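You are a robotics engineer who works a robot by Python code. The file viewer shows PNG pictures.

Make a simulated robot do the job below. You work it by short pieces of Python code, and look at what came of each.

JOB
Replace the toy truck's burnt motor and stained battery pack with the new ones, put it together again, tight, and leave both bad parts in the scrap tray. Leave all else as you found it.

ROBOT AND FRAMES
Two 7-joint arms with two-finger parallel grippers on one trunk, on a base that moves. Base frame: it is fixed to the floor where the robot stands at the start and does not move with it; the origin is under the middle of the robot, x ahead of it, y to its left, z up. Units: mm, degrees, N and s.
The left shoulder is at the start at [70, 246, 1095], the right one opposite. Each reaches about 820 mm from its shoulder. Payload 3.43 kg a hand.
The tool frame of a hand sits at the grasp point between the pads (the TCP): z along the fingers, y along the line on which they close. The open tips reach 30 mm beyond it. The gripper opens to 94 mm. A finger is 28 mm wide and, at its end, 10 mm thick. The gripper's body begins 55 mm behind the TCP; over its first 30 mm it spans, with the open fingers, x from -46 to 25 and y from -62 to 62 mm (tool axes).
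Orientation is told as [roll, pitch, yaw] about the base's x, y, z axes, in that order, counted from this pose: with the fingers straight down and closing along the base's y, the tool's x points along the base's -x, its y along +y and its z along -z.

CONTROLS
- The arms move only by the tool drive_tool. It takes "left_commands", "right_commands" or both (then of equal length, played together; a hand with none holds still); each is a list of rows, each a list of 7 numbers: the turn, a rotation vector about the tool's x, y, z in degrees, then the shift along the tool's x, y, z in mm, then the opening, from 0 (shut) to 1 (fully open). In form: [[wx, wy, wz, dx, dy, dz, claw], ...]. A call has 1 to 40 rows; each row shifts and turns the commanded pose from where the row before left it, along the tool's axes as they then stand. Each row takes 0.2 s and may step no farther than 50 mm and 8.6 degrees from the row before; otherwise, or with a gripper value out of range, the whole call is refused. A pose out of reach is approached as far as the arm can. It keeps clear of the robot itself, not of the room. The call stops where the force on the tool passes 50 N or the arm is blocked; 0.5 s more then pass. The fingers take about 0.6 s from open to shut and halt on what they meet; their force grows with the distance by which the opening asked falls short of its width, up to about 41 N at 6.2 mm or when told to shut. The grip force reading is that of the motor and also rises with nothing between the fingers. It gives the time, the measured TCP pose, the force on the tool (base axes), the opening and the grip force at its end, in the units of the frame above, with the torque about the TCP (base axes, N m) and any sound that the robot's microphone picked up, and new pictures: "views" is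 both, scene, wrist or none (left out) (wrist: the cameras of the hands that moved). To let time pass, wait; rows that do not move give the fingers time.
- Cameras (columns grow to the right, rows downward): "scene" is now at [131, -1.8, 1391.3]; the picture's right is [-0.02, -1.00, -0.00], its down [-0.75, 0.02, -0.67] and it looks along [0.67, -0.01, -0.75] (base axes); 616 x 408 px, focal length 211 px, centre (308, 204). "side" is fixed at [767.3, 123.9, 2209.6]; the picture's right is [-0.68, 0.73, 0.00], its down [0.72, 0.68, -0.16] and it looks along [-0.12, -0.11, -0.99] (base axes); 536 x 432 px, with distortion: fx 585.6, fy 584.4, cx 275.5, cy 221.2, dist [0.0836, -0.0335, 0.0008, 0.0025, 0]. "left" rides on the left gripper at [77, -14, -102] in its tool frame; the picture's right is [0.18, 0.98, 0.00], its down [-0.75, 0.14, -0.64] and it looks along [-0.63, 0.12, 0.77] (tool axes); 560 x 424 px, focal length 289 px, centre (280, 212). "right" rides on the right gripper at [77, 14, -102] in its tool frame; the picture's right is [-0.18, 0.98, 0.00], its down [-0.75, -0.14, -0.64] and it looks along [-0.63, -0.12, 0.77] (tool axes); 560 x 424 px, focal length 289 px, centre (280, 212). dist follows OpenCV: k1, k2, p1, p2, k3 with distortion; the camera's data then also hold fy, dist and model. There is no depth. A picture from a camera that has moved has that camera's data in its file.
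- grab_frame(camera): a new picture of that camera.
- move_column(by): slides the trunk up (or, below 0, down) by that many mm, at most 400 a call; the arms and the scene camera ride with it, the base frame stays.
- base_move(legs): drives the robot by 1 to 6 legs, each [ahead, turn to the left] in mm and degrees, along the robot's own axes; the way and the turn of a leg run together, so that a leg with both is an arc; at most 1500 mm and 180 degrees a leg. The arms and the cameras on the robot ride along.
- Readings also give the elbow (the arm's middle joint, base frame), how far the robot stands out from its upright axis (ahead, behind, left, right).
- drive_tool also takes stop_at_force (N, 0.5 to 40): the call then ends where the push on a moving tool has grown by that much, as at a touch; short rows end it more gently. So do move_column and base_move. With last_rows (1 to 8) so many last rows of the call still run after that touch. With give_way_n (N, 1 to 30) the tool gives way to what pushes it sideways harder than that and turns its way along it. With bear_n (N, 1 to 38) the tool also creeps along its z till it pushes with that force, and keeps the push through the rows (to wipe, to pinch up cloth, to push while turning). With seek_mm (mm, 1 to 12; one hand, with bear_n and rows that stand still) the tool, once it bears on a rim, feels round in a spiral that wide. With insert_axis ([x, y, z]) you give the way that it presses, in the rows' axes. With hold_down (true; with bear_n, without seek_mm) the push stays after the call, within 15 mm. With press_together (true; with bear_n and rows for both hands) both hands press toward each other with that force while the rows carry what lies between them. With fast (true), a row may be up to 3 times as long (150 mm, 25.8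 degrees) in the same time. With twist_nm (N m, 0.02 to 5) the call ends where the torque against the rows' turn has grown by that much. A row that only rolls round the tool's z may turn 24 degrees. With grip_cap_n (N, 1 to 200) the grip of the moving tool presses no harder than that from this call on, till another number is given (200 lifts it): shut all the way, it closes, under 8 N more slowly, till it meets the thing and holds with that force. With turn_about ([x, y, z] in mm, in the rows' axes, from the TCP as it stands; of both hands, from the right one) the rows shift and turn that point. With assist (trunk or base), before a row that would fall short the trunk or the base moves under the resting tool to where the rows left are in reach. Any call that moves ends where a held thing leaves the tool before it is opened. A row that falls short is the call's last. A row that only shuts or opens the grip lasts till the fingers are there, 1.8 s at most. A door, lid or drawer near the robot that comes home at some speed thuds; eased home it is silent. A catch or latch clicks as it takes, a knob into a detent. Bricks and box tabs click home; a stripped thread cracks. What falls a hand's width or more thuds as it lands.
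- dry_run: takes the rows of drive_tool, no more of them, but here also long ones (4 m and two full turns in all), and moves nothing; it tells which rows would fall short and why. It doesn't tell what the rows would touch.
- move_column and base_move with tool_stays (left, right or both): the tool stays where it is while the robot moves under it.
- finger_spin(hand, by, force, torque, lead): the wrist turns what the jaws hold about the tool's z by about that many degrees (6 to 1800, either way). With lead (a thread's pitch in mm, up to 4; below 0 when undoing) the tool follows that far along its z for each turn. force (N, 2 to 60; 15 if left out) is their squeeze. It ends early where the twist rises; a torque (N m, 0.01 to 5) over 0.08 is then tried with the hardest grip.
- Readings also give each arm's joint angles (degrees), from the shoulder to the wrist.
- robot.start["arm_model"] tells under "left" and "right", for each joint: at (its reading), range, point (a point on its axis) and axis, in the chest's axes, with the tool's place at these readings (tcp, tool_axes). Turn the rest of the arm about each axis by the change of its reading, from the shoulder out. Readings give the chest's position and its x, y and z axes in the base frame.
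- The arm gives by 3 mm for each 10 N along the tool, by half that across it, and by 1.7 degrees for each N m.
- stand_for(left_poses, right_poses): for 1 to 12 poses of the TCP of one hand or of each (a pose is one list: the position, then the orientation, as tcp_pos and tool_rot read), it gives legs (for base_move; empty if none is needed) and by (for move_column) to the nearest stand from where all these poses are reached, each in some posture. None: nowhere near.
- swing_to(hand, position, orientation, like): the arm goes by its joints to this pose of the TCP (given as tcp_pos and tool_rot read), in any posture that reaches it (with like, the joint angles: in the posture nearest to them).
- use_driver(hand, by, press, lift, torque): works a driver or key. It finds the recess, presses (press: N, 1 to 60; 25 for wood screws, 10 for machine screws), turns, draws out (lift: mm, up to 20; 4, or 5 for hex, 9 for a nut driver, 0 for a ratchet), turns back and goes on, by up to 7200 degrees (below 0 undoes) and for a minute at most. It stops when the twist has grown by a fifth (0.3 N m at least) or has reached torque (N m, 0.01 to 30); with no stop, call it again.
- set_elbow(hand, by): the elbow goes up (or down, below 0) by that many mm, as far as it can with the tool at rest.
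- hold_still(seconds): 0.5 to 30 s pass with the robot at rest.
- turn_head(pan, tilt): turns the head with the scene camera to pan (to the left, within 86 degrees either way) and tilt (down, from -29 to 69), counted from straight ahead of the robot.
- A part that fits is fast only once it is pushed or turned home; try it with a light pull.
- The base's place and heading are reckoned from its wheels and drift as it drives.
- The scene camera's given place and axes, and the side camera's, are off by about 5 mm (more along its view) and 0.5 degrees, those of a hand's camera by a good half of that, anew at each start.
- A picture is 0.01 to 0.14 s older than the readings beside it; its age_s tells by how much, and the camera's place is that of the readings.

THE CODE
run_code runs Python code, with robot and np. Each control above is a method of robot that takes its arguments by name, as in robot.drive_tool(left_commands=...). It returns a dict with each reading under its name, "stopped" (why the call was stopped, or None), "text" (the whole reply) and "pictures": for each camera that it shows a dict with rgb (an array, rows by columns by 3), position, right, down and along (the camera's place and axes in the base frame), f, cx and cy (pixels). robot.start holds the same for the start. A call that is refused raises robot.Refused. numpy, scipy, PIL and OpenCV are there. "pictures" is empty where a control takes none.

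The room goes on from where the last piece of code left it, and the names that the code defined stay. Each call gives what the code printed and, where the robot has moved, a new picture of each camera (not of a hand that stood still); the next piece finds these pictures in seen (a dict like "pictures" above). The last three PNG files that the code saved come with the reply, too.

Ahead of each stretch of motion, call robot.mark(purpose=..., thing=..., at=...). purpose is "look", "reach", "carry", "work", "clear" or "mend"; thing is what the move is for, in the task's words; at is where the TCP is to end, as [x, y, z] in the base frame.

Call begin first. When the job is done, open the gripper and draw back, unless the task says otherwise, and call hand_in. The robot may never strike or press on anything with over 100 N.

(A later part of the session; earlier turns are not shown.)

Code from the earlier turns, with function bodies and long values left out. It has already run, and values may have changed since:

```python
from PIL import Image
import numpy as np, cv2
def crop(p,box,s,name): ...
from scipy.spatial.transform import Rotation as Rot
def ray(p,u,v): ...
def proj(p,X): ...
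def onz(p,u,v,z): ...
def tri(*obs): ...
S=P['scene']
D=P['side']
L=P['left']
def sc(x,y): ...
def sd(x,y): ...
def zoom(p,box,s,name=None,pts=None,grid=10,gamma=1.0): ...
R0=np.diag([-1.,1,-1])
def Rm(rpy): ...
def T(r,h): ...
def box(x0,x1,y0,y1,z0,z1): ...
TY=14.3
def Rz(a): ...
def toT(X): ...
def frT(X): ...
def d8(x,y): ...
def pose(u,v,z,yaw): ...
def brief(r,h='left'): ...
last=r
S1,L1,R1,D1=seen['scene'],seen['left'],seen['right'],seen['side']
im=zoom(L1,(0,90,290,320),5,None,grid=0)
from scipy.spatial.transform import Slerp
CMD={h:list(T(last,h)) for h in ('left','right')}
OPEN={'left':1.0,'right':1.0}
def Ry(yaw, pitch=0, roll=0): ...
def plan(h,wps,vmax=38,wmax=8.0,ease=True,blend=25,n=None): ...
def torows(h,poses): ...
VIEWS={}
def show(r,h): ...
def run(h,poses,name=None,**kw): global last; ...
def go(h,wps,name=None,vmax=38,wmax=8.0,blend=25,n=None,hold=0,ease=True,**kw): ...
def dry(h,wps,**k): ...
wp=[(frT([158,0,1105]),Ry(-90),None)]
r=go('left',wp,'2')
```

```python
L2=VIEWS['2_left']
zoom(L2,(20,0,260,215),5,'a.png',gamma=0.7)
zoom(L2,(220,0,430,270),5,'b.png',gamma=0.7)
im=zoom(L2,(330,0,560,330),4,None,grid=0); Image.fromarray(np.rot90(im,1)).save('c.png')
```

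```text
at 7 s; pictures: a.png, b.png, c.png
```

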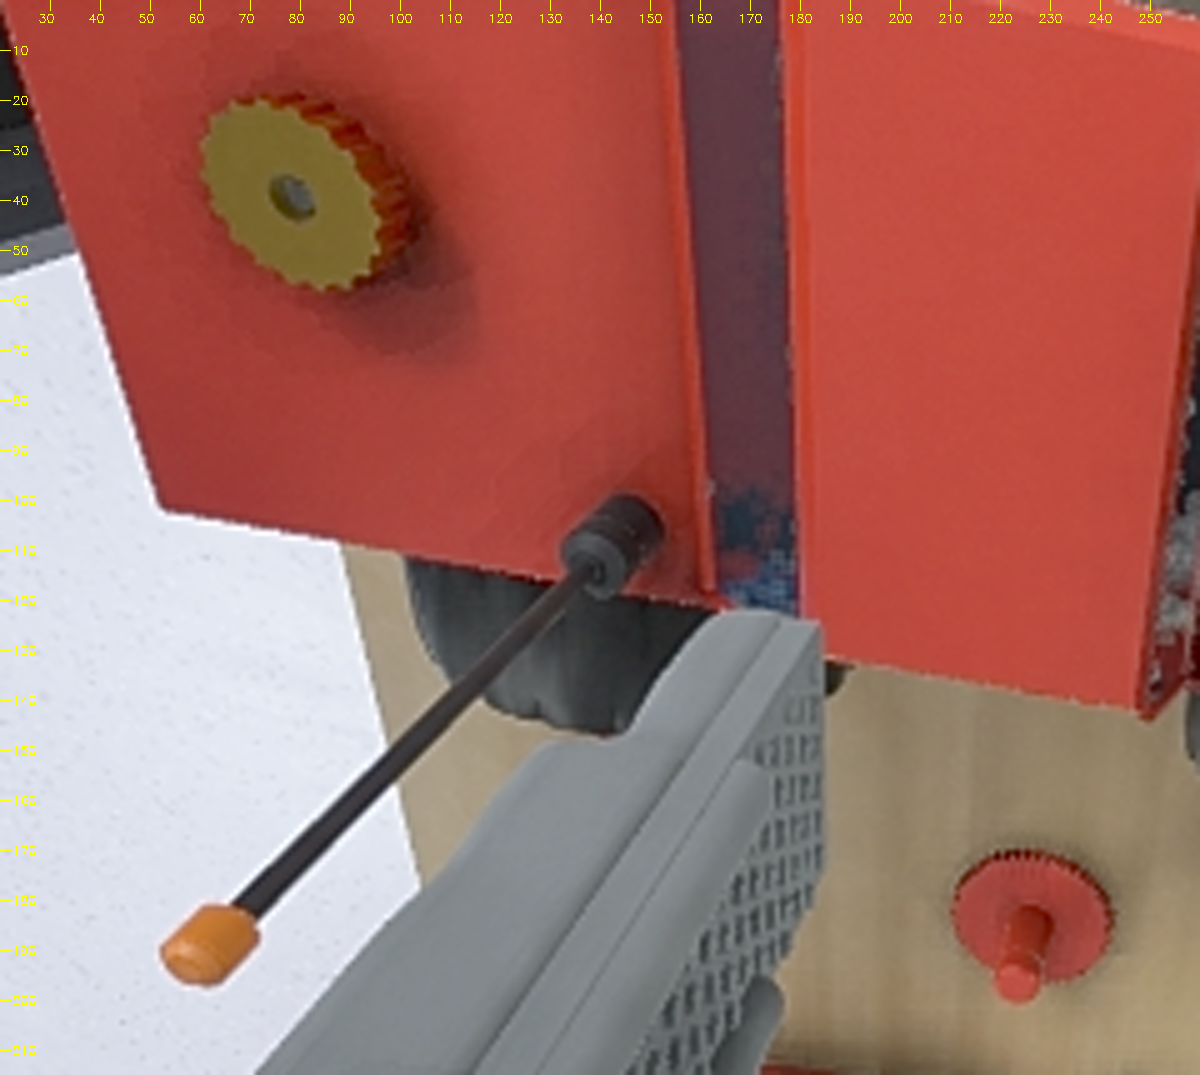

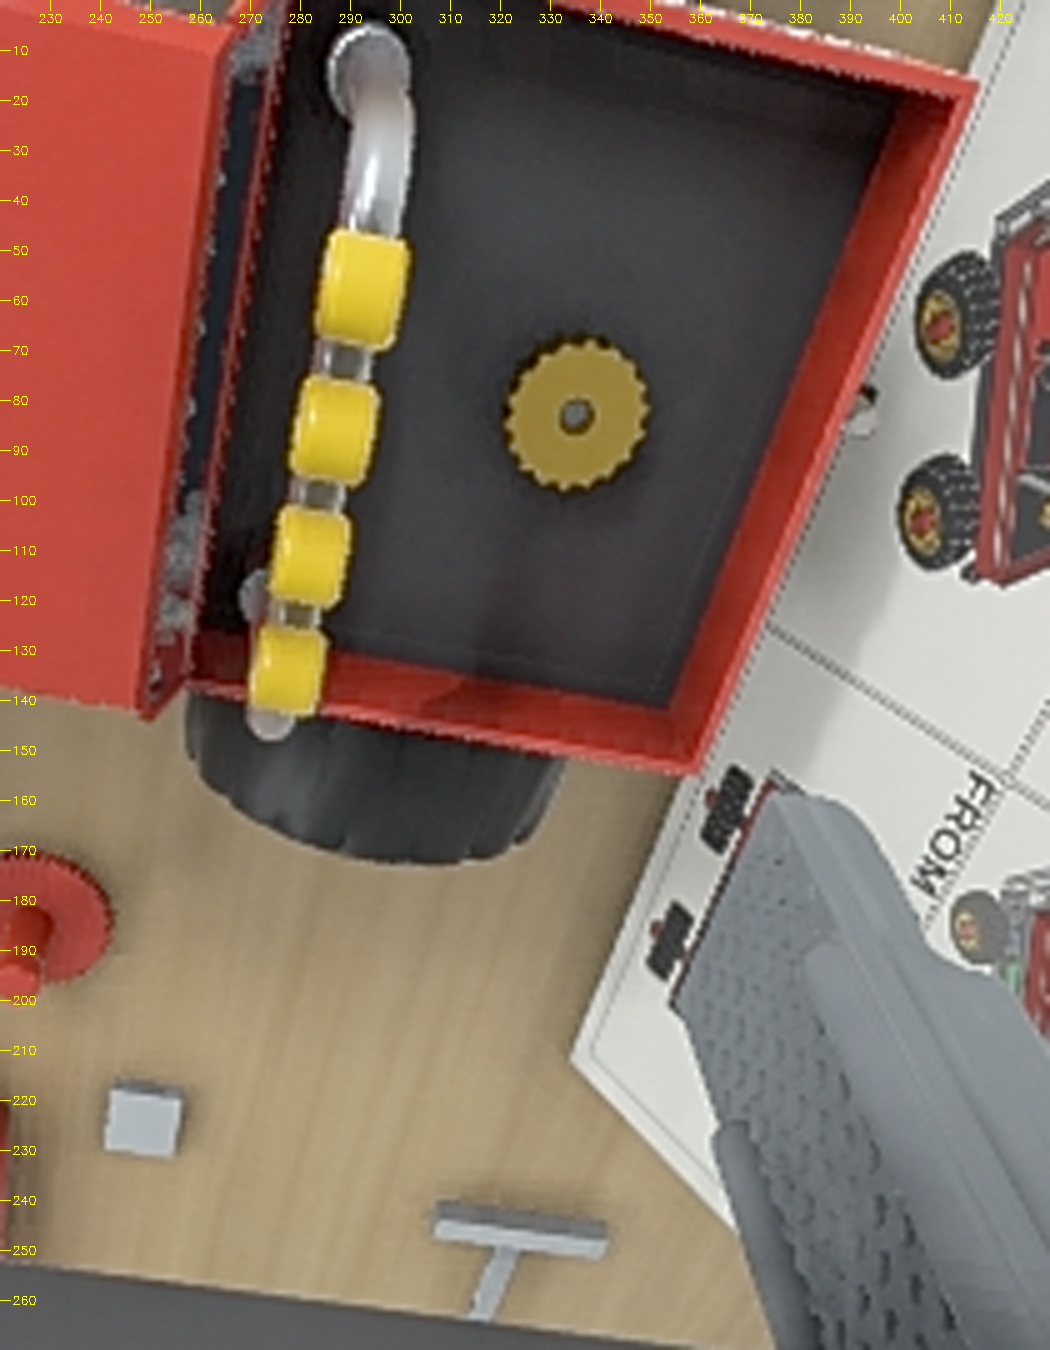

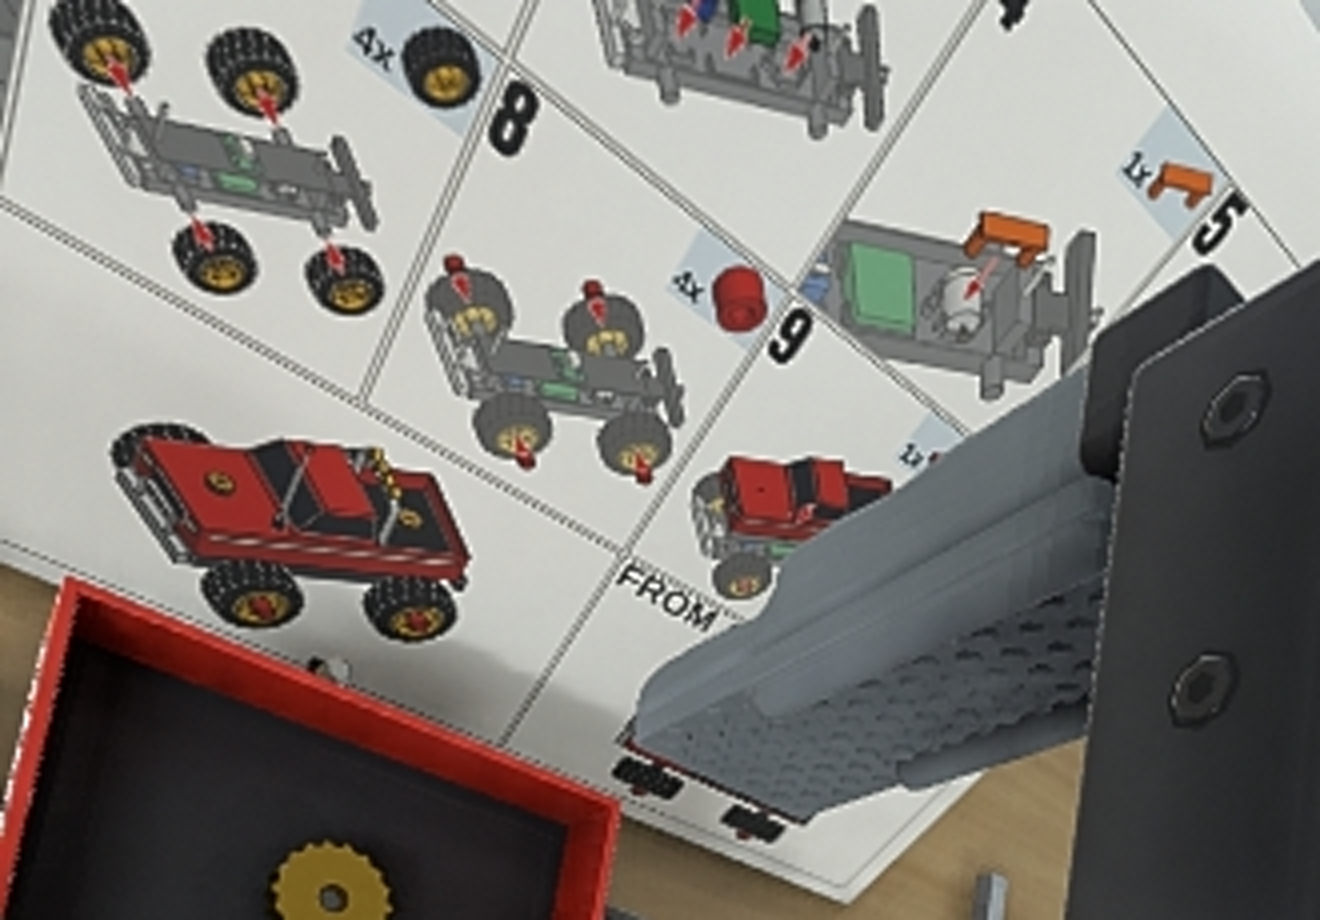

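```python
zoom(L1,(260,0,520,215),5,'a.png',gamma=0.9)
zoom(R1,(310,0,560,230),5,'b.png',gamma=0.9)
zoom(S1,(330,180,510,360),6,'c.png',gamma=0.8)
```

```text
at 7 s; pictures: a.png, b.png, c.png
```

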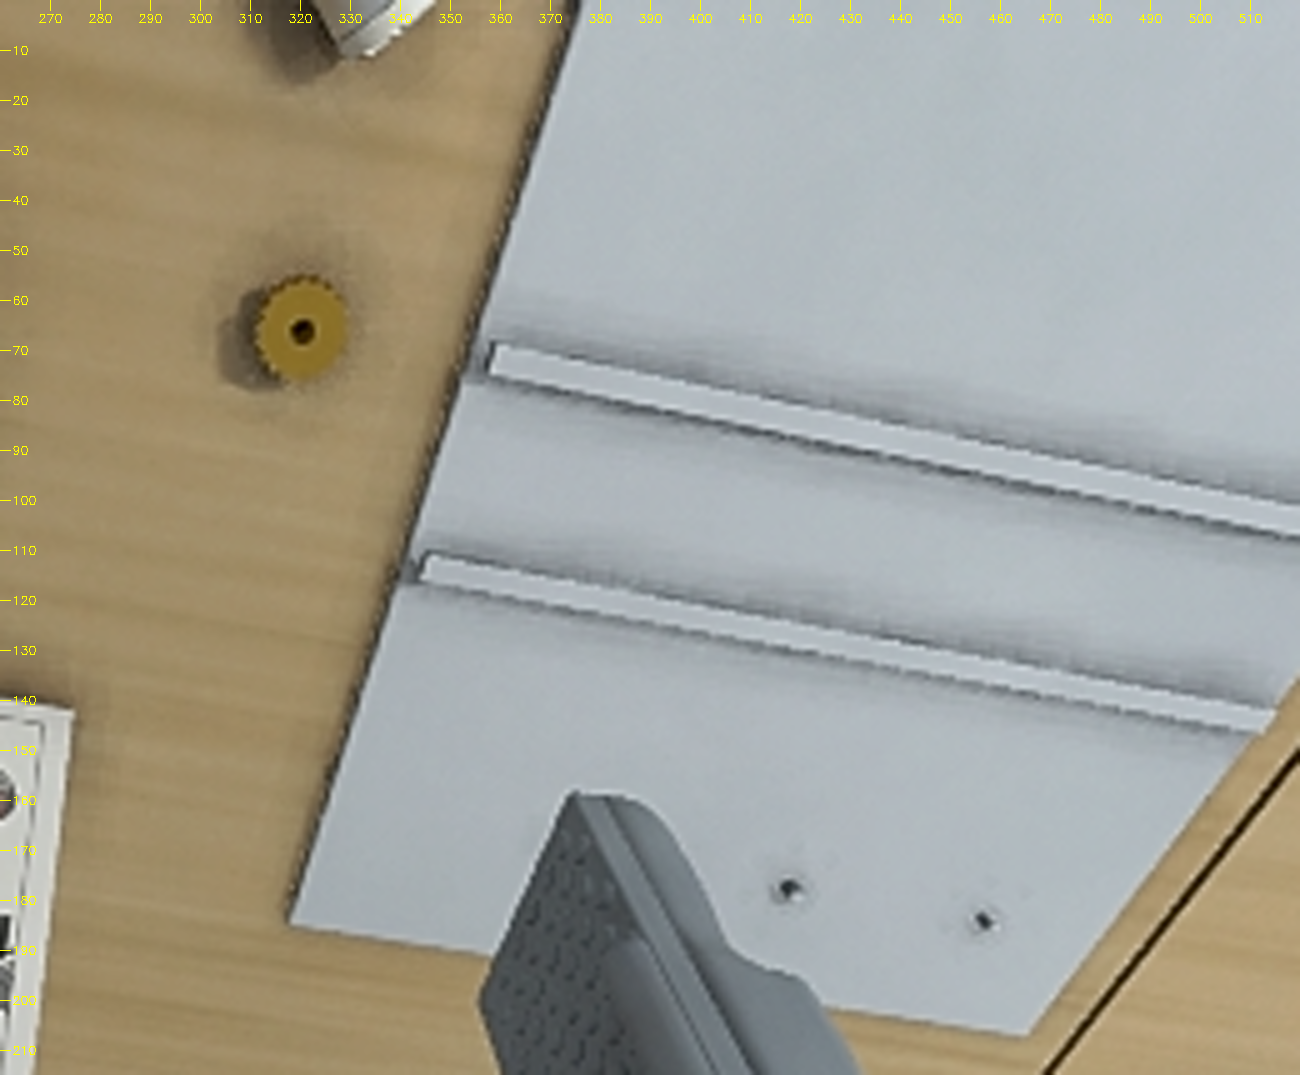

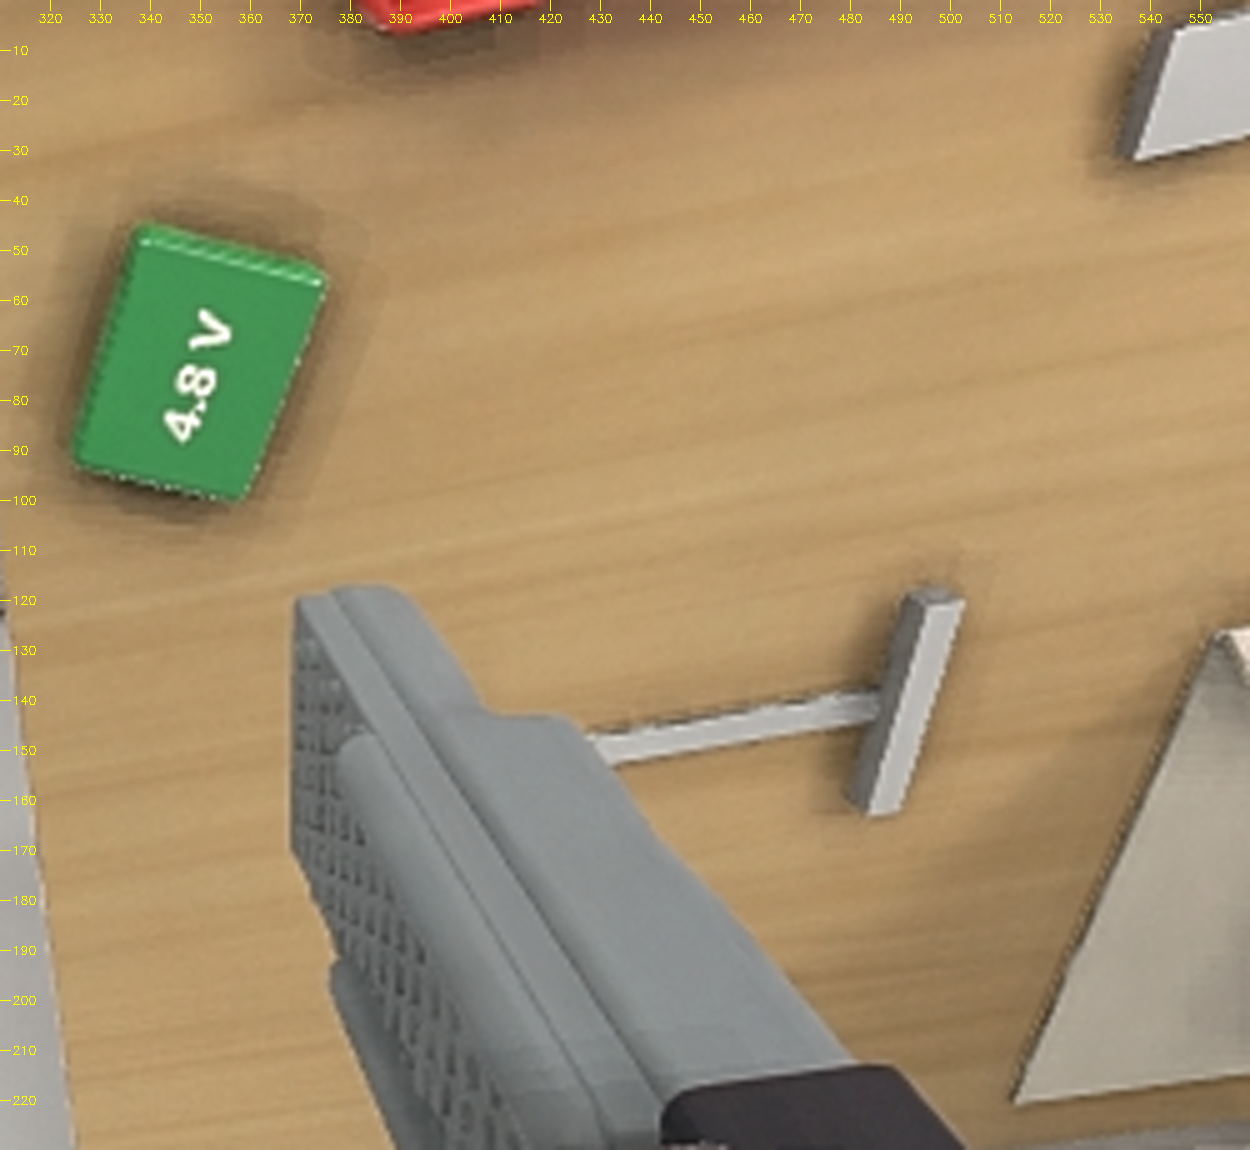

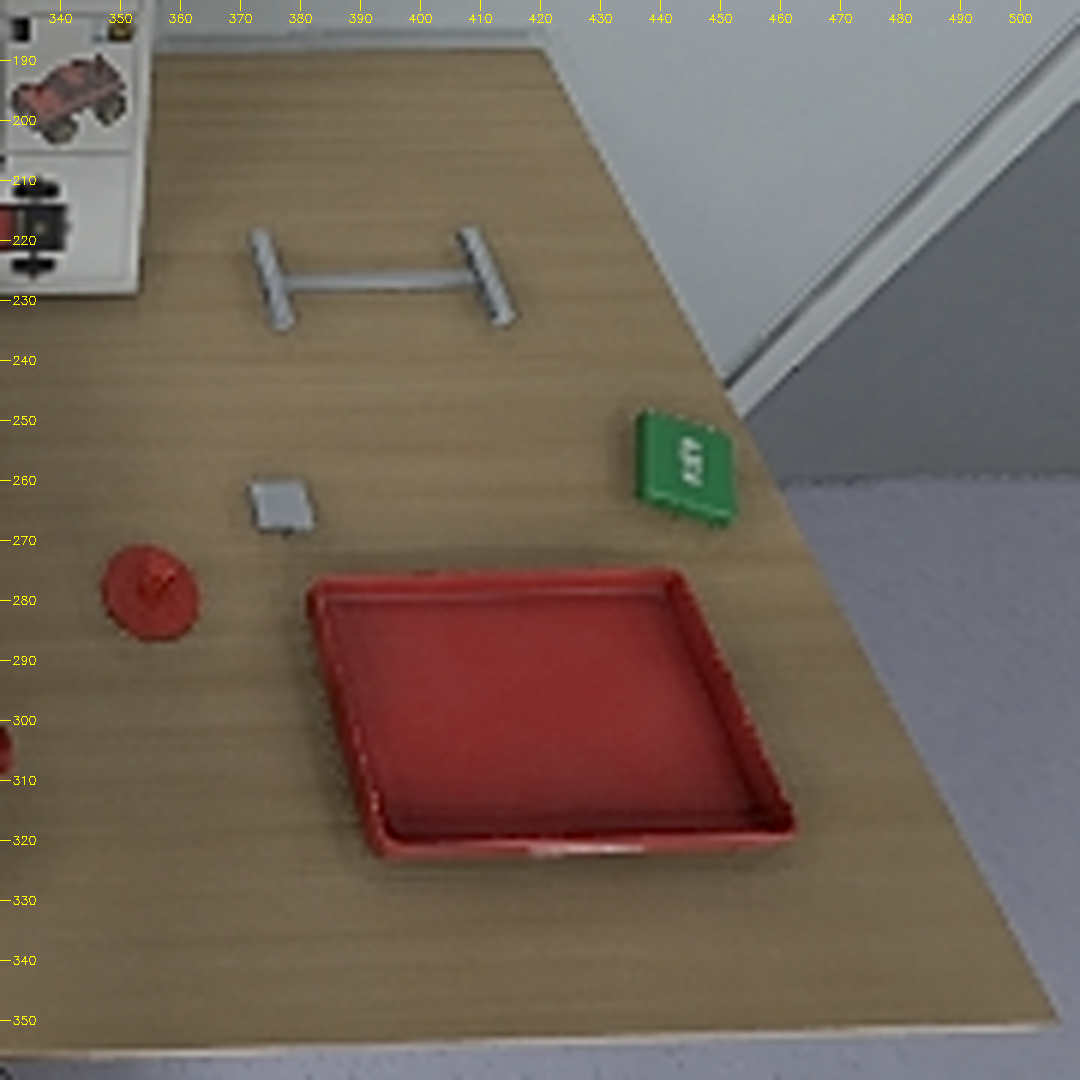

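```python
from scipy.optimize import least_squares
VIEWS['0_scene']=S; VIEWS['0_side']=D
OBS={}
def ob(view,box=(0,0),s=1,**pts):
    for n,(x,y) in pts.items(): OBS[(view,n)]=(box[0]+x/s,box[1]+y/s)
ob('0_scene',(200,150),10,fnut=(483,669),rnut=(445,225),l1=(497,127),l2=(432,137),l3=(366,151),l4=(304,161),atip=(570,168),tailR=(612,93),tailL=(241,152),hoodFL=(252,897))
ob('0_scene',(150,80),5,snut=(185,678),gear=(829,597),sq=(916,563),bat=(1187,485),cardBR=(789,457),hoodFR=(630,752))
ob('0_scene',(0,160),6,c1=(955,783),c2=(152,977),c3=(560,212),p1=(618,250),p2=(760,226),p3=(917,201))
ob('0_scene',tabFR=(439,232),tabBR=(361,131))
ob('0_side',(275,180),8,fnut=(829,296),rnut=(455,978),l1=(481,750),l2=(544,786),l3=(606,821),l4=(667,858),atip=(667,262),tailR=(174,1014),tailL=(586,1238),hoodFR=(702,60))
ob('0_side',(370,240),6,snut=(290,588),c1=(678,111),c4=(176,1118),p3=(430,1120),r1=(428,660),r2=(355,795))
ob('0_side',(100,100),6,gear=(1005,714),sq=(772,733),bat=(240,485),H1=(555,957),H2=(472,1110))
ob('0_side',(160,280),6,cardBR=(357,46),cardBL=(1297,582))
ob('0_side',tabFR=(178,83),tabBR=(45,297))
ob('0_left',(0,0),2.5,fnut=(431,284),hoodFR=(158,105),hoodFL=(640,68),gear=(133,437),sq=(72,484))
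ob('0_left',(410,160),8,p3=(762,742),p2=(1127,727),r1=(170,218))
ob('1_left',(0,0),5,rnut=(611,424),l1=(170,198),l2=(301,223),l3=(426,247),l4=(552,271),tailR=(328,600))
ob('1_left',(260,0),5,snut=(302,331),c4=(291,923),c3=(1027,1036),p2=(790,891),p1=(984,922),r1=(494,358),r2=(425,568),cardBL=(74,709))
ob('1_right',(310,0),5,bat=(200,372),H1=(945,600),H2=(883,814))
ob('1_scene',(200,140),6,fnut=(494,967),l4=(445,557),l3=(484,557),l2=(524,556),l1=(565,555),atip=(608,730),snut=(143,723),tailL=(409,479),tailR=(637,477),c4=(140,459),cardBL=(259,543),cardBR=(919,534),gear=(941,815))
ob('1_scene',(330,180),6,sq=(283,505),bat=(690,462),H1=(284,325),H2=(259,231),tabFR=(1059,1021),tabBR=(541,48))
ob('2_left',(20,0),5,fnut=(292,197),hoodFR=(160,511),atip=(210,944),gear=(1018,981))
ob('2_left',(220,0),5,rnut=(575,415),l4=(362,291),l3=(334,431),l2=(310,558),l1=(287,673),tailR=(697,774),tailL=(978,84),sq=(143,1122),cardBR=(571,1057),H1=(434,1229),H2=(605,1249))
TIPS={'left':[((375,158.3),(1,47)),((355.5,200.5),(-1,47)),((184.3,124.3),(1,-47)),((185,171.5),(-1,-47))],
      'right':[((369,119.5),(1,47)),((368,169),(-1,47))]}
CAL={k:np.zeros(6) for k in('left','right','scene','side')}; DRIFT=np.zeros(3); PTS={}; VC={}
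def corr(p,c,extra=None):
    q=dict(p);M=np.stack([p['right'],p['down'],p['along']],1).astype(float)
    U,_,Vt=np.linalg.svd(M);M=U@Vt
    pos=np.array(p['position'])+M@c[:3];M=M@Rot.from_rotvec(c[3:],degrees=True).as_matrix()
    if extra is not None:
        pos=pos+extra[:3];M=Rot.from_rotvec(extra[3:],degrees=True).as_matrix()@M
    q['position']=pos;q['right'],q['down'],q['along']=M.T
    return q
def cam(v,cal=None,drift=None,vc=None):
    cal=cal or CAL;drift=DRIFT if drift is None else drift;vc=VC if vc is None else vc
    k=v.split('_')[-1];q=corr(VIEWS[v],cal[k],vc.get(v))
    if v.startswith('0_') and k!='side':
        A=Rz(drift[2]);q['position']=A@q['position']+[drift[0],drift[1],0]
        for a in('right','down','along'):q[a]=A@q[a]
    return q
def toolcam(h):
    v=VIEWS['1_'+h];p,R_=v['tcp'];q=dict(v);q['position']=R_.T@(v['position']-p)
    for a in('right','down','along'):q[a]=R_.T@v[a]
    return q
TC={h:toolcam(h) for h in('left','right')}
def BA(verbose=True):
    global DRIFT,VC,TIPW
    names=sorted({n for v,n in OBS if sum(1 for a,b in OBS if b==n)>1})
    vs=sorted({v for v,n in OBS});hv=[v for v in vs if not v.endswith('side')]
    X0=[PTS[n] if n in PTS else tri(*[(cam(v),*OBS[v,m]) for v,m in OBS if m==n])[0] for n in names]
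    ks=list(CAL);x0=np.r_[np.concatenate([CAL[k] for k in ks]),DRIFT,13,np.concatenate([VC.get(v,np.zeros(6)) for v in hv]),np.ravel(X0)]
    byv={v:[n for n in names if (v,n) in OBS] for v in vs};idx={n:i for i,n in enumerate(names)}
    def un(x):
        return {k:x[6*i:6*i+6] for i,k in enumerate(ks)},x[24:27],x[27],{v:x[28+6*i:34+6*i] for i,v in enumerate(hv)},x[28+6*len(hv):].reshape(-1,3)
    def res(x,det=False):
        cal,dr,tw,vc,X=un(x);o=[];d={}
        for v in vs:
            if not byv[v]: continue
            e=proj(cam(v,cal,dr,vc),X[[idx[n] for n in byv[v]]])-np.array([OBS[v,n] for n in byv[v]]);o.append(e.ravel()/0.5);d[v]=dict(zip(byv[v],e))
        for h in TIPS:
            e=proj(corr(TC[h],cal[h]),[[a*tw,b,30] for _,(a,b) in TIPS[h]])-np.array([t for t,_ in TIPS[h]]);o.append(e.ravel()/1.5);d['tips'+h]=dict(enumerate(e))
        for k in ks: o.append(cal[k]/([3,3,3,.3,.3,.3] if k in('left','right') else [5,5,10,.5,.5,.5]))
        o.append(dr/[5,5,.5]);o.append([(tw-13.5)/1])
        for v in hv:o.append(vc[v]/[.4,.4,.4,.08,.08,.08])
        return d if det else np.concatenate(o)
    s=least_squares(res,x0,loss='soft_l1',f_scale=2,max_nfev=30)
    cal,DRIFT,TIPW,VC,X=un(s.x);CAL.update(cal);PTS.update(dict(zip(names,X)))
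    C=np.sqrt(np.diag(np.linalg.inv(s.jac.T@s.jac)))
    for i,k in enumerate(ks):print(k,np.round(CAL[k],2).tolist(),'+-',np.round(C[6*i:6*i+6],2).tolist())
    print('drift',DRIFT,'tipw',TIPW)
    for v,d in res(s.x,True).items():
        print(v,'rms %.2f'%np.sqrt(np.mean([e@e for e in d.values()])),{n:np.round(e,1).tolist() for n,e in d.items() if np.linalg.norm(e)>1.2})
    if verbose:
        sd_=C[28+6*len(hv):].reshape(-1,3)
        for n in names:
            if verbose is True or n in verbose: print(n,toT(PTS[n]),sd_[idx[n]])
BA()
```

```text
left [0.81, -0.45, 1.6, 0.14, 0.05, 0.11] +- [0.55, 0.61, 0.9, 0.14, 0.14, 0.13]
right [1.19, 2.94, 0.27, -0.02, 0.16, -0.17] +- [1.04, 1.0, 2.39, 0.24, 0.27, 0.23]
scene [-2.44, 10.76, 5.41, -0.32, -0.1, -0.27] +- [1.52, 2.17, 1.83, 0.19, 0.15, 0.15]
side [2.22, 6.72, 0.57, -0.15, 0.05, -0.38] +- [3.38, 3.92, 3.5, 0.17, 0.15, 0.16]
drift [-1.8  3.3 -0.2] tipw 13.666763141837437
0_left rms 21.83 {'p2': [-40.2, 0.5], 'p3': [-46.8, 0.2], 'r1': [1.4, -0.5], 'sq': [1.1, 0.5]}
0_scene rms 0.66 {'hoodFR': [-0.5, -1.6], 'tabFR': [0.9, -1.4]}
0_side rms 0.71 {'p3': [2.8, -0.0], 'r1': [-1.2, -0.7]}
1_left rms 0.58 {'p2': [1.7, -0.2]}
1_right rms 0.21 {}
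1_scene rms 0.62 {'tabFR': [-1.2, 0.9]}
2_left rms 0.42 {}
tipsleft rms 1.85 {0: [-1.1, -0.6], 2: [1.4, 0.9], 3: [1.8, 2.2]}
tipsright rms 0.34 {}
H1 [ 275.6 -321.1  810.7] [1.5 1.5 2.1]
H2 [ 345.7 -320.1  811.2] [1.6 1.6 2.2]
atip [  41.3  -39.4 1069.4] [0.7 0.9 1.3]
bat [ 173.2 -528.5  814.8] [1.5 1.6 2.7]
c1 [-64.6 280.7 801. ] [1.5 1.7 3.6]
c3 [371.9 574.9 810.1] [3.6 7.2 6.4]
c4 [373.4 280.4 806.9] [1.7 1.8 3.4]
cardBL [303.6 187.3 806.8] [1.6 1.3 3.5]
cardBR [ 304.1 -232.7  803.5] [1.6 1.5 2.5]
fnut [  1.4   8.8 949. ] [0.7 0.7 1.5]
gear [ 108.1 -210.2  835.7] [1.1 1.3 2.1]
hoodFL [-42.7  71.  933.8] [1.1 0.9 3. ]
hoodFR [-43.5 -52.7 933.8] [0.9 1.  1.6]
l1 [162.  -18.  995.9] [0.7 0.8 1.5]
l2 [162.    0.3 995.9] [0.7 0.7 1.6]
l3 [162.   18.3 996. ] [0.6 0.6 1.6]
l4 [162.2  36.  995.2] [0.6 0.6 1.6]
p1 [325.8 528.1 810.5] [2.9 5.8 5.8]
p2 [324.3 453.6 811.4] [2.7 3.8 4.2]
p3 [323.5 367.3 810.3] [2.4 2.3 2.9]
r1 [176.2 283.5 814.8] [1.2 1.5 2.9]
r2 [235.  283.9 815.5] [1.4 1.9 4.6]
rnut [210.9   8.9 924.2] [0.9 0.7 2. ]
snut [178.6 230.1 811.2] [1.1 1.2 3.1]
sq [ 155.1 -293.1  804.5] [1.4 1.6 2.3]
tabBR [ 519.5 -575.1  813.8] [2.9 2.7 4.9]
tabFR [ -92.7 -585.   788.8] [2.  3.1 5. ]
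tailL [254.9  70.  935.3] [1.  0.7 2.2]
tailR [256.1 -53.2 934.4] [1.1 0.9 1.8]
at 7 s; pictures: none, as the robot has not moved
```

```python
del OBS['0_left','p3']
ob('0_left',(410,160),8,p2=(762,742),p1=(1127,727))
BA()
c2=cam('2_left')
for n,(x,y,z) in dict(roofRR=(147/5+220,718/5,972),roofRL=(222/5+220,35/5,972),roofFR=(800/5+20,620/5,972),footL=(369/5+220,70/5,925),antb=(598/5+20,563/5,947)).items(): print(n,toT(onz(c2,x,y,z)))
c1=cam('1_left')
print('bedcorner',toT(tri((c1,402/5,548/5),(c2,220+671/5,708/5))[0]))
print('footL',toT(tri((c1,805/5,207/5),(c2,220+369/5,72/5))[0]))
print('roofRL',toT(tri((c1,700/5,103/5),(c2,220+222/5,35/5))[0]))
print('roofRR',toT(tri((cam('1_scene'),200+615/6,140+625/6),(c2,220+147/5,718/5),(cam('0_side'),275+437/8,180+645/8))[0]))
print('roofFL',toT(tri((cam('1_scene'),200+385/6,140+750/6),(cam('0_left'),256,221),(cam('0_side'),275+875/8,180+632/8))[0]))
print('wsBL',toT(tri((cam('1_scene'),200+367/6,140+850/6),(cam('0_left'),264.5,167),(cam('0_side'),275+920/8,180+590/8))[0]))
```

```text
left [0.62, -0.31, 1.68, 0.18, 0.14, 0.09] +- [0.54, 0.6, 0.89, 0.14, 0.14, 0.13]
right [1.51, 2.82, 0.54, -0.04, 0.06, -0.18] +- [1.02, 1.0, 2.39, 0.24, 0.26, 0.24]
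scene [-3.45, 12.07, 6.43, -0.22, 0.04, -0.17] +- [1.49, 2.12, 1.78, 0.18, 0.14, 0.14]
side [2.47, 4.42, 0.15, -0.26, 0.02, -0.35] +- [3.35, 3.65, 3.44, 0.16, 0.14, 0.16]
drift [-2.6  0.7  0.1] tipw 13.64207218476675
0_left rms 0.20 {}
0_scene rms 0.55 {'hoodFR': [-0.4, -1.5], 'tabFR': [0.8, -1.1]}
0_side rms 0.36 {}
1_left rms 0.33 {}
1_right rms 0.20 {}
1_scene rms 0.60 {'gear': [0.4, -1.2], 'tabFR': [-1.1, 0.8]}
2_left rms 0.31 {}
tipsleft rms 1.76 {0: [-1.2, -0.6], 2: [1.4, 0.7], 3: [1.7, 2.1]}
tipsright rms 0.38 {}
H1 [ 276.3 -321.5  809.6] [1.4 1.5 2.1]
H2 [ 346.6 -320.5  810. ] [1.6 1.5 2.2]
atip [  41.2  -39.7 1068.8] [0.7 0.9 1.2]
bat [ 173.6 -528.9  814.1] [1.5 1.5 2.6]
c1 [-64.3 281.1 798.1] [1.5 1.7 3.4]
c3 [373.  576.9 807.9] [3.5 6.8 6. ]
c4 [374.5 281.  804.9] [1.7 1.7 3.3]
cardBL [304.5 187.6 804.7] [1.5 1.3 3.5]
cardBR [ 304.9 -233.1  802.2] [1.5 1.5 2.5]
fnut [  0.8   8.5 947.3] [0.7 0.7 1.4]
gear [ 109.  -210.1  834.4] [1.1 1.3 2. ]
hoodFL [-44.5  71.1 933.4] [1.  0.8 2.9]
hoodFR [-44.2 -53.5 932.4] [0.8 0.9 1.5]
l1 [162.2 -18.3 995. ] [0.7 0.7 1.5]
l2 [162.2   0.1 995. ] [0.7 0.7 1.5]
l3 [162.1  18.1 995.1] [0.6 0.6 1.6]
l4 [162.4  35.9 994.3] [0.6 0.6 1.6]
p1 [326.8 529.8 808.3] [2.4 4.1 3.7]
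p2 [326.9 453.5 808. ] [2.3 3.4 3.5]
p3 [327.3 364.  806.4] [1.7 2.  3.5]
r1 [176.2 286.1 810.8] [1.2 1.4 2.6]
r2 [235.7 284.8 813. ] [1.3 1.8 4.5]
rnut [211.3   8.7 923. ] [0.9 0.7 2. ]
snut [179.  230.5 809.2] [1.1 1.2 3. ]
sq [ 156.3 -293.   803.2] [1.3 1.5 2.2]
tabBR [ 520.2 -575.8  813.6] [2.9 2.8 5.1]
tabFR [ -92.6 -585.5  787.3] [2.  3.  4.6]
tailL [255.6  70.1 933.9] [1.  0.7 2.2]
tailR [256.6 -53.4 933.4] [1.1 0.9 1.8]
roofRR [141.5 -41.5 972. ]
roofRL [139.5  57.6 972. ]
roofFR [ 82.4 -34.5 972. ]
footL [162.2  53.5 925. ]
antb [ 40.2 -42.2 947. ]
bedcorner [254.2 -50.1 908.9]
footL [162.2  53.1 924.1]
roofRL [138.7  57.7 982.1]
roofRR [140.7 -40.8 972.4]
roofFL [ 81.3  58.1 972.6]
wsBL [ 56.8  67.8 930.5]
at 7 s; pictures: none, as the robot has not moved
```

```python
def sync(h): CMD[h]=list(T(last,h))
sync('left')
robot.mark(purpose='reach',thing='roll bar',at=list(frT([162.2,8.9,1011])))
r=go('left',[(frT([162.2,8.9,1050]),Ry(-90),40),(frT([162.2,8.9,1011]),None,28)],'3',vmax=25,blend=15)
L3=VIEWS['3_left']
zoom(L3,(130,0,430,280),4,'a.png',gamma=0.8,pts=proj(cam('3_left'),[PTS[k] for k in('l1','l2','l3','l4','rnut')]))
```

```text
t=9.4 left T=[ 161.2    8.1 1009.7] rot=[  0.1   0.1 -89.9] cmdT=[ 162.2    8.9 1011. ] F=[ 0.2  0.3 -0.6] M=[0.02, 0.07, -0.02] w=28.0 gf=0.1 stop=None
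    q [141.4, 5.3, 35.6, 106.9, -20.1, -55.7, -22.9] {"left joints allow a turn about the tool's z of": [220.0, -100.0]}
at 9 s; pictures: scene, left, side, a.png
```

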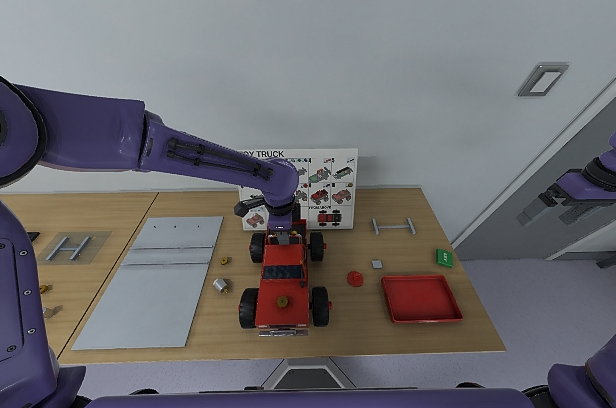

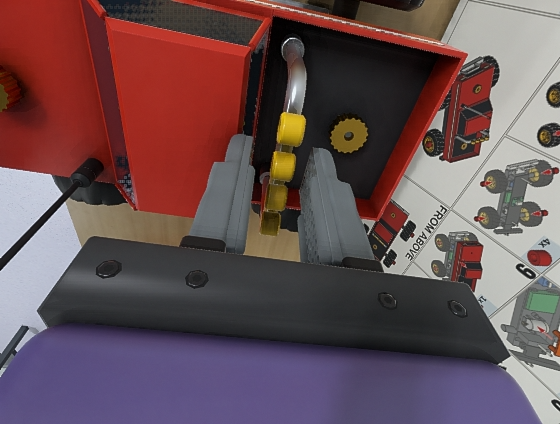

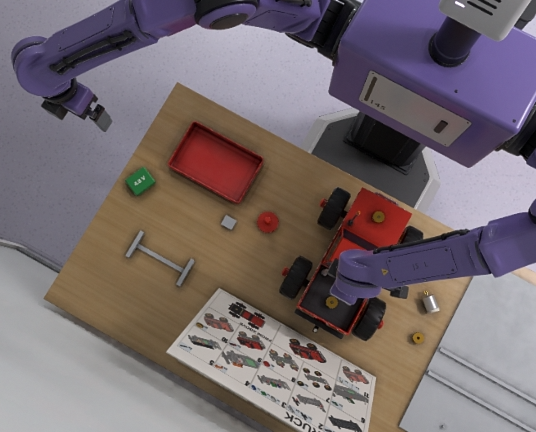

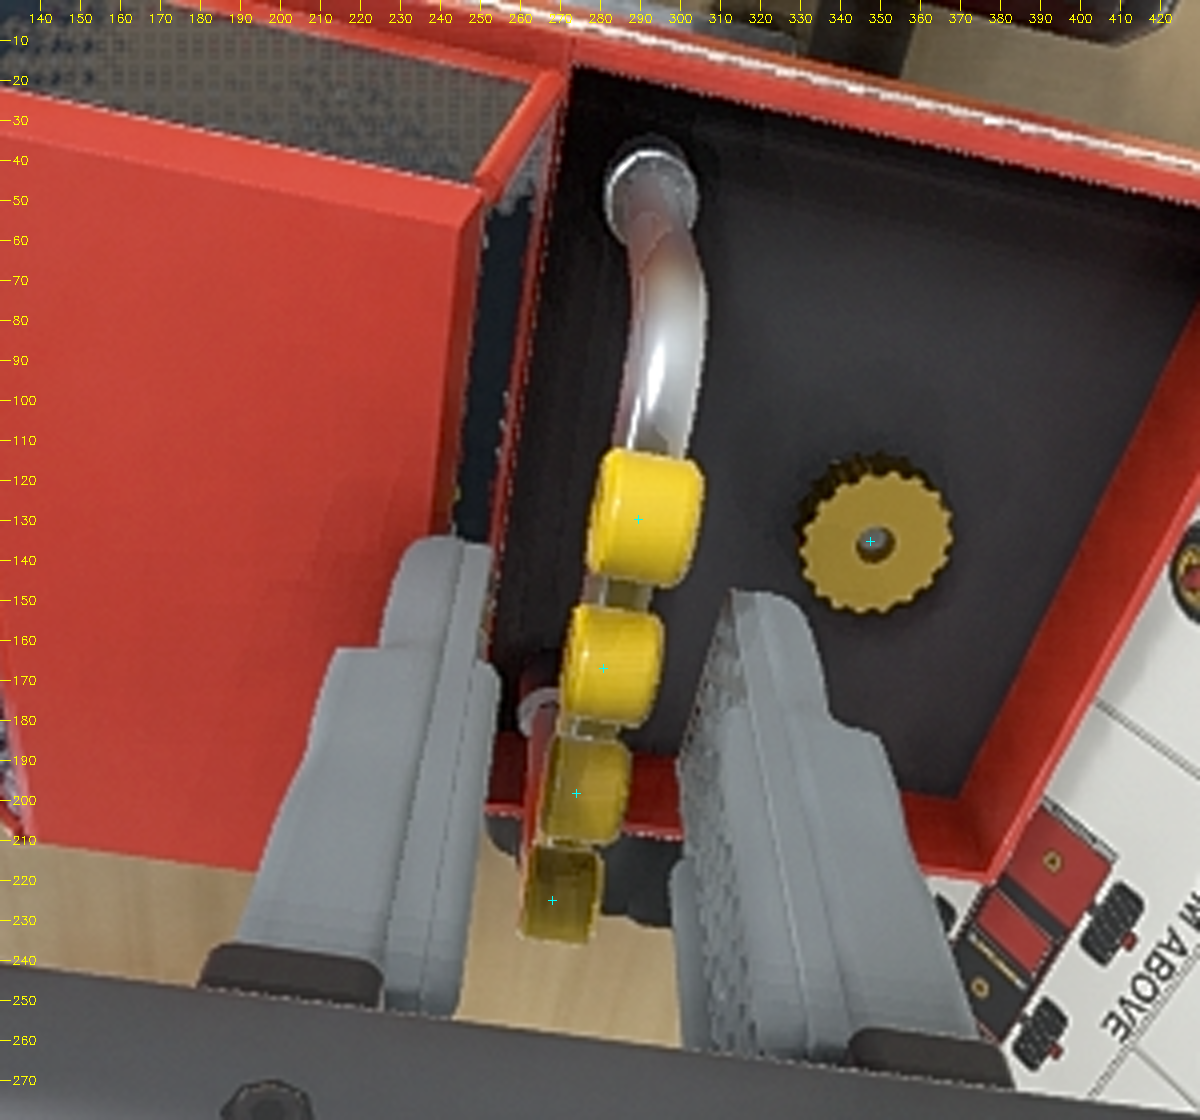

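```python
ob('3_left',(130,0),4,rnut=(875,543),l4=(646,518),l3=(612,665),l2=(585,791),l1=(561,896),footL=(651,193))
ob('3_left',tailL=(467,54.5),tailR=(378,221))
ob('2_left',(220,0),5,footL=(369,72)); ob('1_left',(0,0),5,footL=(805,207))
BA(['l1','l4','rnut','footL','tailL','tailR'])
def grip(h,mm,cap=None,d=(0,0,0),name=None):
    p,R_=CMD[h];kw={} if cap is None else dict(grip_cap_n=cap)
    ps=[]
    if np.any(d): p=p+Rz(TY)@np.array(d,float);ps.append((p,R_,OPEN[h]))
    ps.append((p,R_,mm/94.))
    return run(h,ps,name,**kw)
sync('left')
robot.mark(purpose='reach',thing='roll bar',at=list(frT([162.4,8.9,1010])))
r=grip('left',0,cap=30,d=(1.3,0.6,0),name='4')
```

```text
left [0.49, -0.29, 1.99, 0.19, 0.17, 0.09] +- [0.5, 0.58, 0.84, 0.12, 0.13, 0.13]
right [1.71, 2.69, 0.7, -0.08, -0.01, -0.19] +- [1.02, 0.99, 2.38, 0.24, 0.25, 0.24]
scene [-2.77, 12.43, 6.69, -0.2, 0.0, -0.17] +- [1.41, 2.09, 1.74, 0.18, 0.14, 0.14]
side [1.21, 4.04, -0.39, -0.29, 0.04, -0.36] +- [3.19, 3.61, 3.36, 0.16, 0.14, 0.16]
drift [-2.7  0.6  0.1] tipw 13.605883219280072
0_left rms 0.21 {}
0_scene rms 0.55 {'hoodFR': [-0.4, -1.5], 'tabFR': [0.7, -1.1]}
0_side rms 0.38 {}
1_left rms 0.34 {}
1_right rms 0.21 {}
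1_scene rms 0.60 {'gear': [0.4, -1.2], 'tabFR': [-1.1, 0.8]}
2_left rms 0.34 {}
3_left rms 0.27 {}
tipsleft rms 1.63 {2: [1.3, 0.6], 3: [1.6, 2.0]}
tipsright rms 0.43 {}
footL [162.5  53.1 923.2] [0.6 0.6 2.7]
l1 [162.8 -18.8 993.7] [0.6 0.7 1.3]
l4 [162.8  35.7 993.6] [0.5 0.5 1.4]
rnut [211.8   8.5 922.6] [0.8 0.7 1.8]
tailL [256.1  69.9 932.9] [1.  0.6 1.8]
tailR [257.  -53.7 932.8] [1.  0.8 1.5]
t=10.8 left T=[ 163.8    7.1 1010.1] rot=[  0.1   0.2 -89.9] cmdT=[ 162.5    8.7 1009.7] F=[-3.5  0.5  0.5] M=[-0.04, -0.02, 0.02] w=9.1 gf=26.8 stop=None
    q [141.2, 5.3, 35.5, 106.6, -20.0, -55.9, -23.1] {"left joints allow a turn about the tool's z of": [220.0, -100.0]}
at 11 s; pictures: scene, left, side
```

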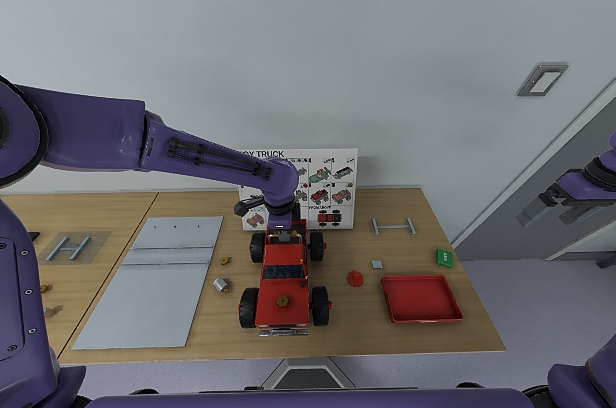

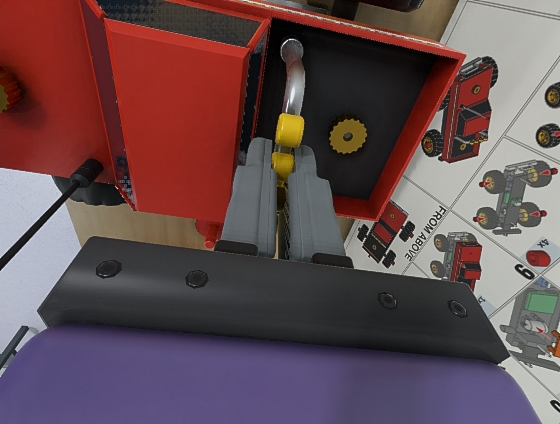

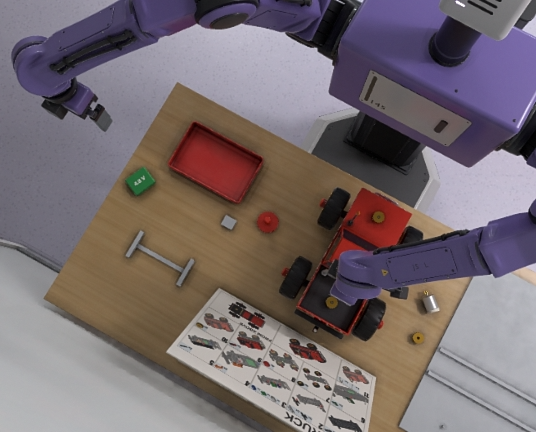

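```python
def shift(a,b,box):
    x0,y0,x1,y1=box
    A=cv2.cvtColor(a['rgb'],cv2.COLOR_RGB2GRAY).astype(np.float32);B=cv2.cvtColor(b['rgb'],cv2.COLOR_RGB2GRAY).astype(np.float32)
    W=np.array([[1,0,x0],[0,1,y0]],np.float32)
    cc,W=cv2.findTransformECC(A[y0:y1,x0:x1],B,W,cv2.MOTION_TRANSLATION,(3,100,1e-5),None,3)
    return np.round([W[0,2]-x0,W[1,2]-y0,cc],2).tolist()
L4=VIEWS['4_left']
for n,bx,X in (('nut',(325,110,372,160),PTS['rnut']),('foot',(278,33,308,62),PTS['footL']),('ant',(70,150,110,185),frT([40,-42,947])),('card',(480,160,555,235),frT([380,-40,900]))):
    print(n,shift(L3,L4,bx),'pred',np.round(proj(L4,X)-proj(L3,X),2).tolist())
print(shift(VIEWS['3_side'],VIEWS['4_side'],(315,185,355,232)),shift(VIEWS['3_scene'],VIEWS['4_scene'],(240,285,330,335)))
print(L3['position'],L3['tcp'][0],L4['position'],L4['tcp'][0])
print(last['text'])
```

```text
nut [-1.04, 0.68, 0.94] pred [[-0.41, -0.2]]
foot [-1.04, 1.12, 0.99] pred [[-0.36, 0.4]]
ant [-0.49, 0.58, 1.0] pred [[1.32, -0.18]]
card [-1.27, 0.49, 1.0] pred [[-0.38, -0.48]]
Traceback (most recent call last):
  File "code17", line 11, in <module>
    print(shift(VIEWS['3_side'],VIEWS['4_side'],(315,185,355,232)),shift(VIEWS['3_scene'],VIEWS['4_scene'],(240,285,330,335)))
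                ~~~~~^^^^^^^^^^
KeyError: '3_side'
at 11 s; pictures: none, as the robot has not moved
```

```python
for v in ('0_left','1_left','2_left','3_left','4_left'):
    q=VIEWS[v];p,R_=q['tcp'];print(v,np.round(R_.T@(q['position']-p),2).tolist(),np.round(R_.T@q['along'],4).tolist(),toT(q['position']),np.round(VC.get(v,np.zeros(6)),2).tolist())
g=robot.grab_frame(camera='left')['pictures']['left'];print(g['position'],L4['position'],g['along'].tolist(),L4['along'].tolist())
print(last['text'])
```

```text
0_left [77.2, -14.68, -102.17] [-0.6317, 0.1201, 0.7659] [ -68.6   84.5 1146.8] [-0.04, -0.01, -0.14, -0.01, 0.01, 0.01]
1_left [77.24, -14.88, -102.3] [-0.6318, 0.1198, 0.7658] [  89.3  155.8 1247. ] [0.15, -0.15, 0.14, -0.02, -0.01, -0.01]
2_left [76.1, -14.59, -100.24] [-0.6299, 0.1189, 0.7675] [ 144.7   77.8 1206. ] [0.23, 0.33, -0.13, 0.03, -0.03, -0.02]
3_left [77.71, -13.47, -100.39] [-0.6325, 0.1207, 0.765] [ 147.4   85.6 1110.2] [-0.36, -0.13, 0.2, 0.0, 0.01, 0.0]
4_left [79.28, -15.69, -101.05] [-0.6335, 0.1186, 0.7646] [ 147.8   86.  1111.4] [0.0, 0.0, 0.0, 0.0, 0.0, 0.0]
[ 585.6  261.5 1111.4] [ 585.6  261.5 1111.4] [0.273, -0.5812, -0.7666] [0.273, -0.5812, -0.7666]
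time: 10.8
left_tcp_pos: [620.6, 189.0, 1010.1]
left_tool_rot: [0.1, 0.2, -75.6]
left_force: [-3.5, -0.4, 0.5]
left_torque: [-0.03, -0.03, 0.02]
left_gripper_width: 9.1
left_gripper_force: 26.8
left_joint angles: [141.2, 5.3, 35.5, 106.6, -20.0, -55.9, -23.1]
left_elbow: [399.6, 336.8, 1405.4]
right_tcp_pos: [742.1, -420.3, 1106.8]
right_tool_rot: [0.1, 0.0, 14.0]
right_force: [-0.3, -0.4, -0.2]
right_torque: [-0.01, -0.02, -0.03]
right_gripper_width: 93.8
right_gripper_force: 0.0
right_joint angles: [151.5, 12.2, -44.5, 90.2, 33.5, -72.7, -30.7]
right_elbow: [491.3, -239.5, 1429.7]
left joints allow a turn about the tool's z of: [220.0, -100.0]
trunk travel left (down, up): [-775.0, 65.0]
robot x, y, heading: [197.6, 23.7, 13.9]
stands out: [505.0, 272.0, 323.0, 625.0]
chest position: [198.3, 23.8, 1194.6]
chest axes: [[0.9703, 0.2418, 0.0005], [-0.2418, 0.9703, 0.0001], [-0.0004, -0.0002, 1.0]]
head pan, tilt: [-1.2, 48.3]
at 11 s; pictures: none, as the robot has not moved
```

```python
g=robot.grab_frame(camera='right')['pictures']['right']
print(g['position'],R1['position'],g['along'].tolist(),R1['along'].tolist(),shift(R1,g,(315,30,385,110)))
for v in('1_scene','2_scene','3_scene','4_scene'): print(VIEWS[v]['position'],VIEWS[v]['along'].tolist())
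print(shift(VIEWS['1_scene'],VIEWS['4_scene'],(340,210,470,330)))
```

```text
[ 663.7 -424.7 1208.6] [ 663.1 -424.9 1207.7] [0.641, 0.0374, -0.7667] [0.6415, 0.0381, -0.7661] [-0.31, -0.25, 0.99]
[ 324.4   53.3 1491.2] [0.6492, 0.1482, -0.7461]
[ 325.6   54.1 1491.1] [0.6485, 0.1479, -0.7467]
[ 325.8   54.1 1490.8] [0.6485, 0.1479, -0.7467]
[ 325.    53.9 1490.9] [0.6489, 0.148, -0.7464]
[0.14, -0.04, 0.99]
at 11 s; pictures: none, as the robot has not moved
```

```python
def rel(h,du=0,dv=0,dz=0): return CMD[h][0]+Rz(TY)@np.array([du,dv,dz],float)
RB_GRIP=[CMD['left'][0].copy(),CMD['left'][1].copy()]
robot.mark(purpose='work',thing='roll bar',at=list(rel('left',dz=6)))
r=go('left',[(rel('left',dz=6),None,0)],'5',n=3,hold=2,stop_at_force=22)
L5=VIEWS['5_left']
for n,bx,X in (('nut',(325,110,372,160),PTS['rnut']),('foot',(278,33,308,62),PTS['footL']),('ant',(70,150,110,185),frT([40,-42,947])),('card',(480,160,555,235),frT([380,-40,900]))):
    print(n,shift(L4,L5,bx),'pred',np.round(proj(L5,X)-proj(L4,X),2).tolist())
```

```text
t=12.1 left T=[ 163.8    9.3 1014.8] rot=[ -0.1   0.1 -89.8] cmdT=[ 162.5    8.7 1015.7] F=[-0.   0.3 -0.8] M=[0.01, 0.03, 0.01] w=9.1 gf=27.2 stop=None
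    q [141.8, 5.7, 35.9, 106.4, -19.2, -57.1, -23.1] {'left_mean force': [-0.78, -0.35, -0.2], 'right_mean force': [0.18, 0.03, 0.23], "left joints allow a turn about the tool's z of": [220.0, -110.0], 'heard': 'pop'}
nut [-2.53, -3.81, 0.99] pred [[-4.22, -3.3]]
foot [-0.24, -0.07, 0.98] pred [[-3.89, -2.43]]
ant [3.52, -5.12, 0.99] pred [[-0.0, -4.6]]
card [-4.83, -3.93, 0.97] pred [[-4.97, -2.92]]
at 12 s; pictures: scene, left, side
```

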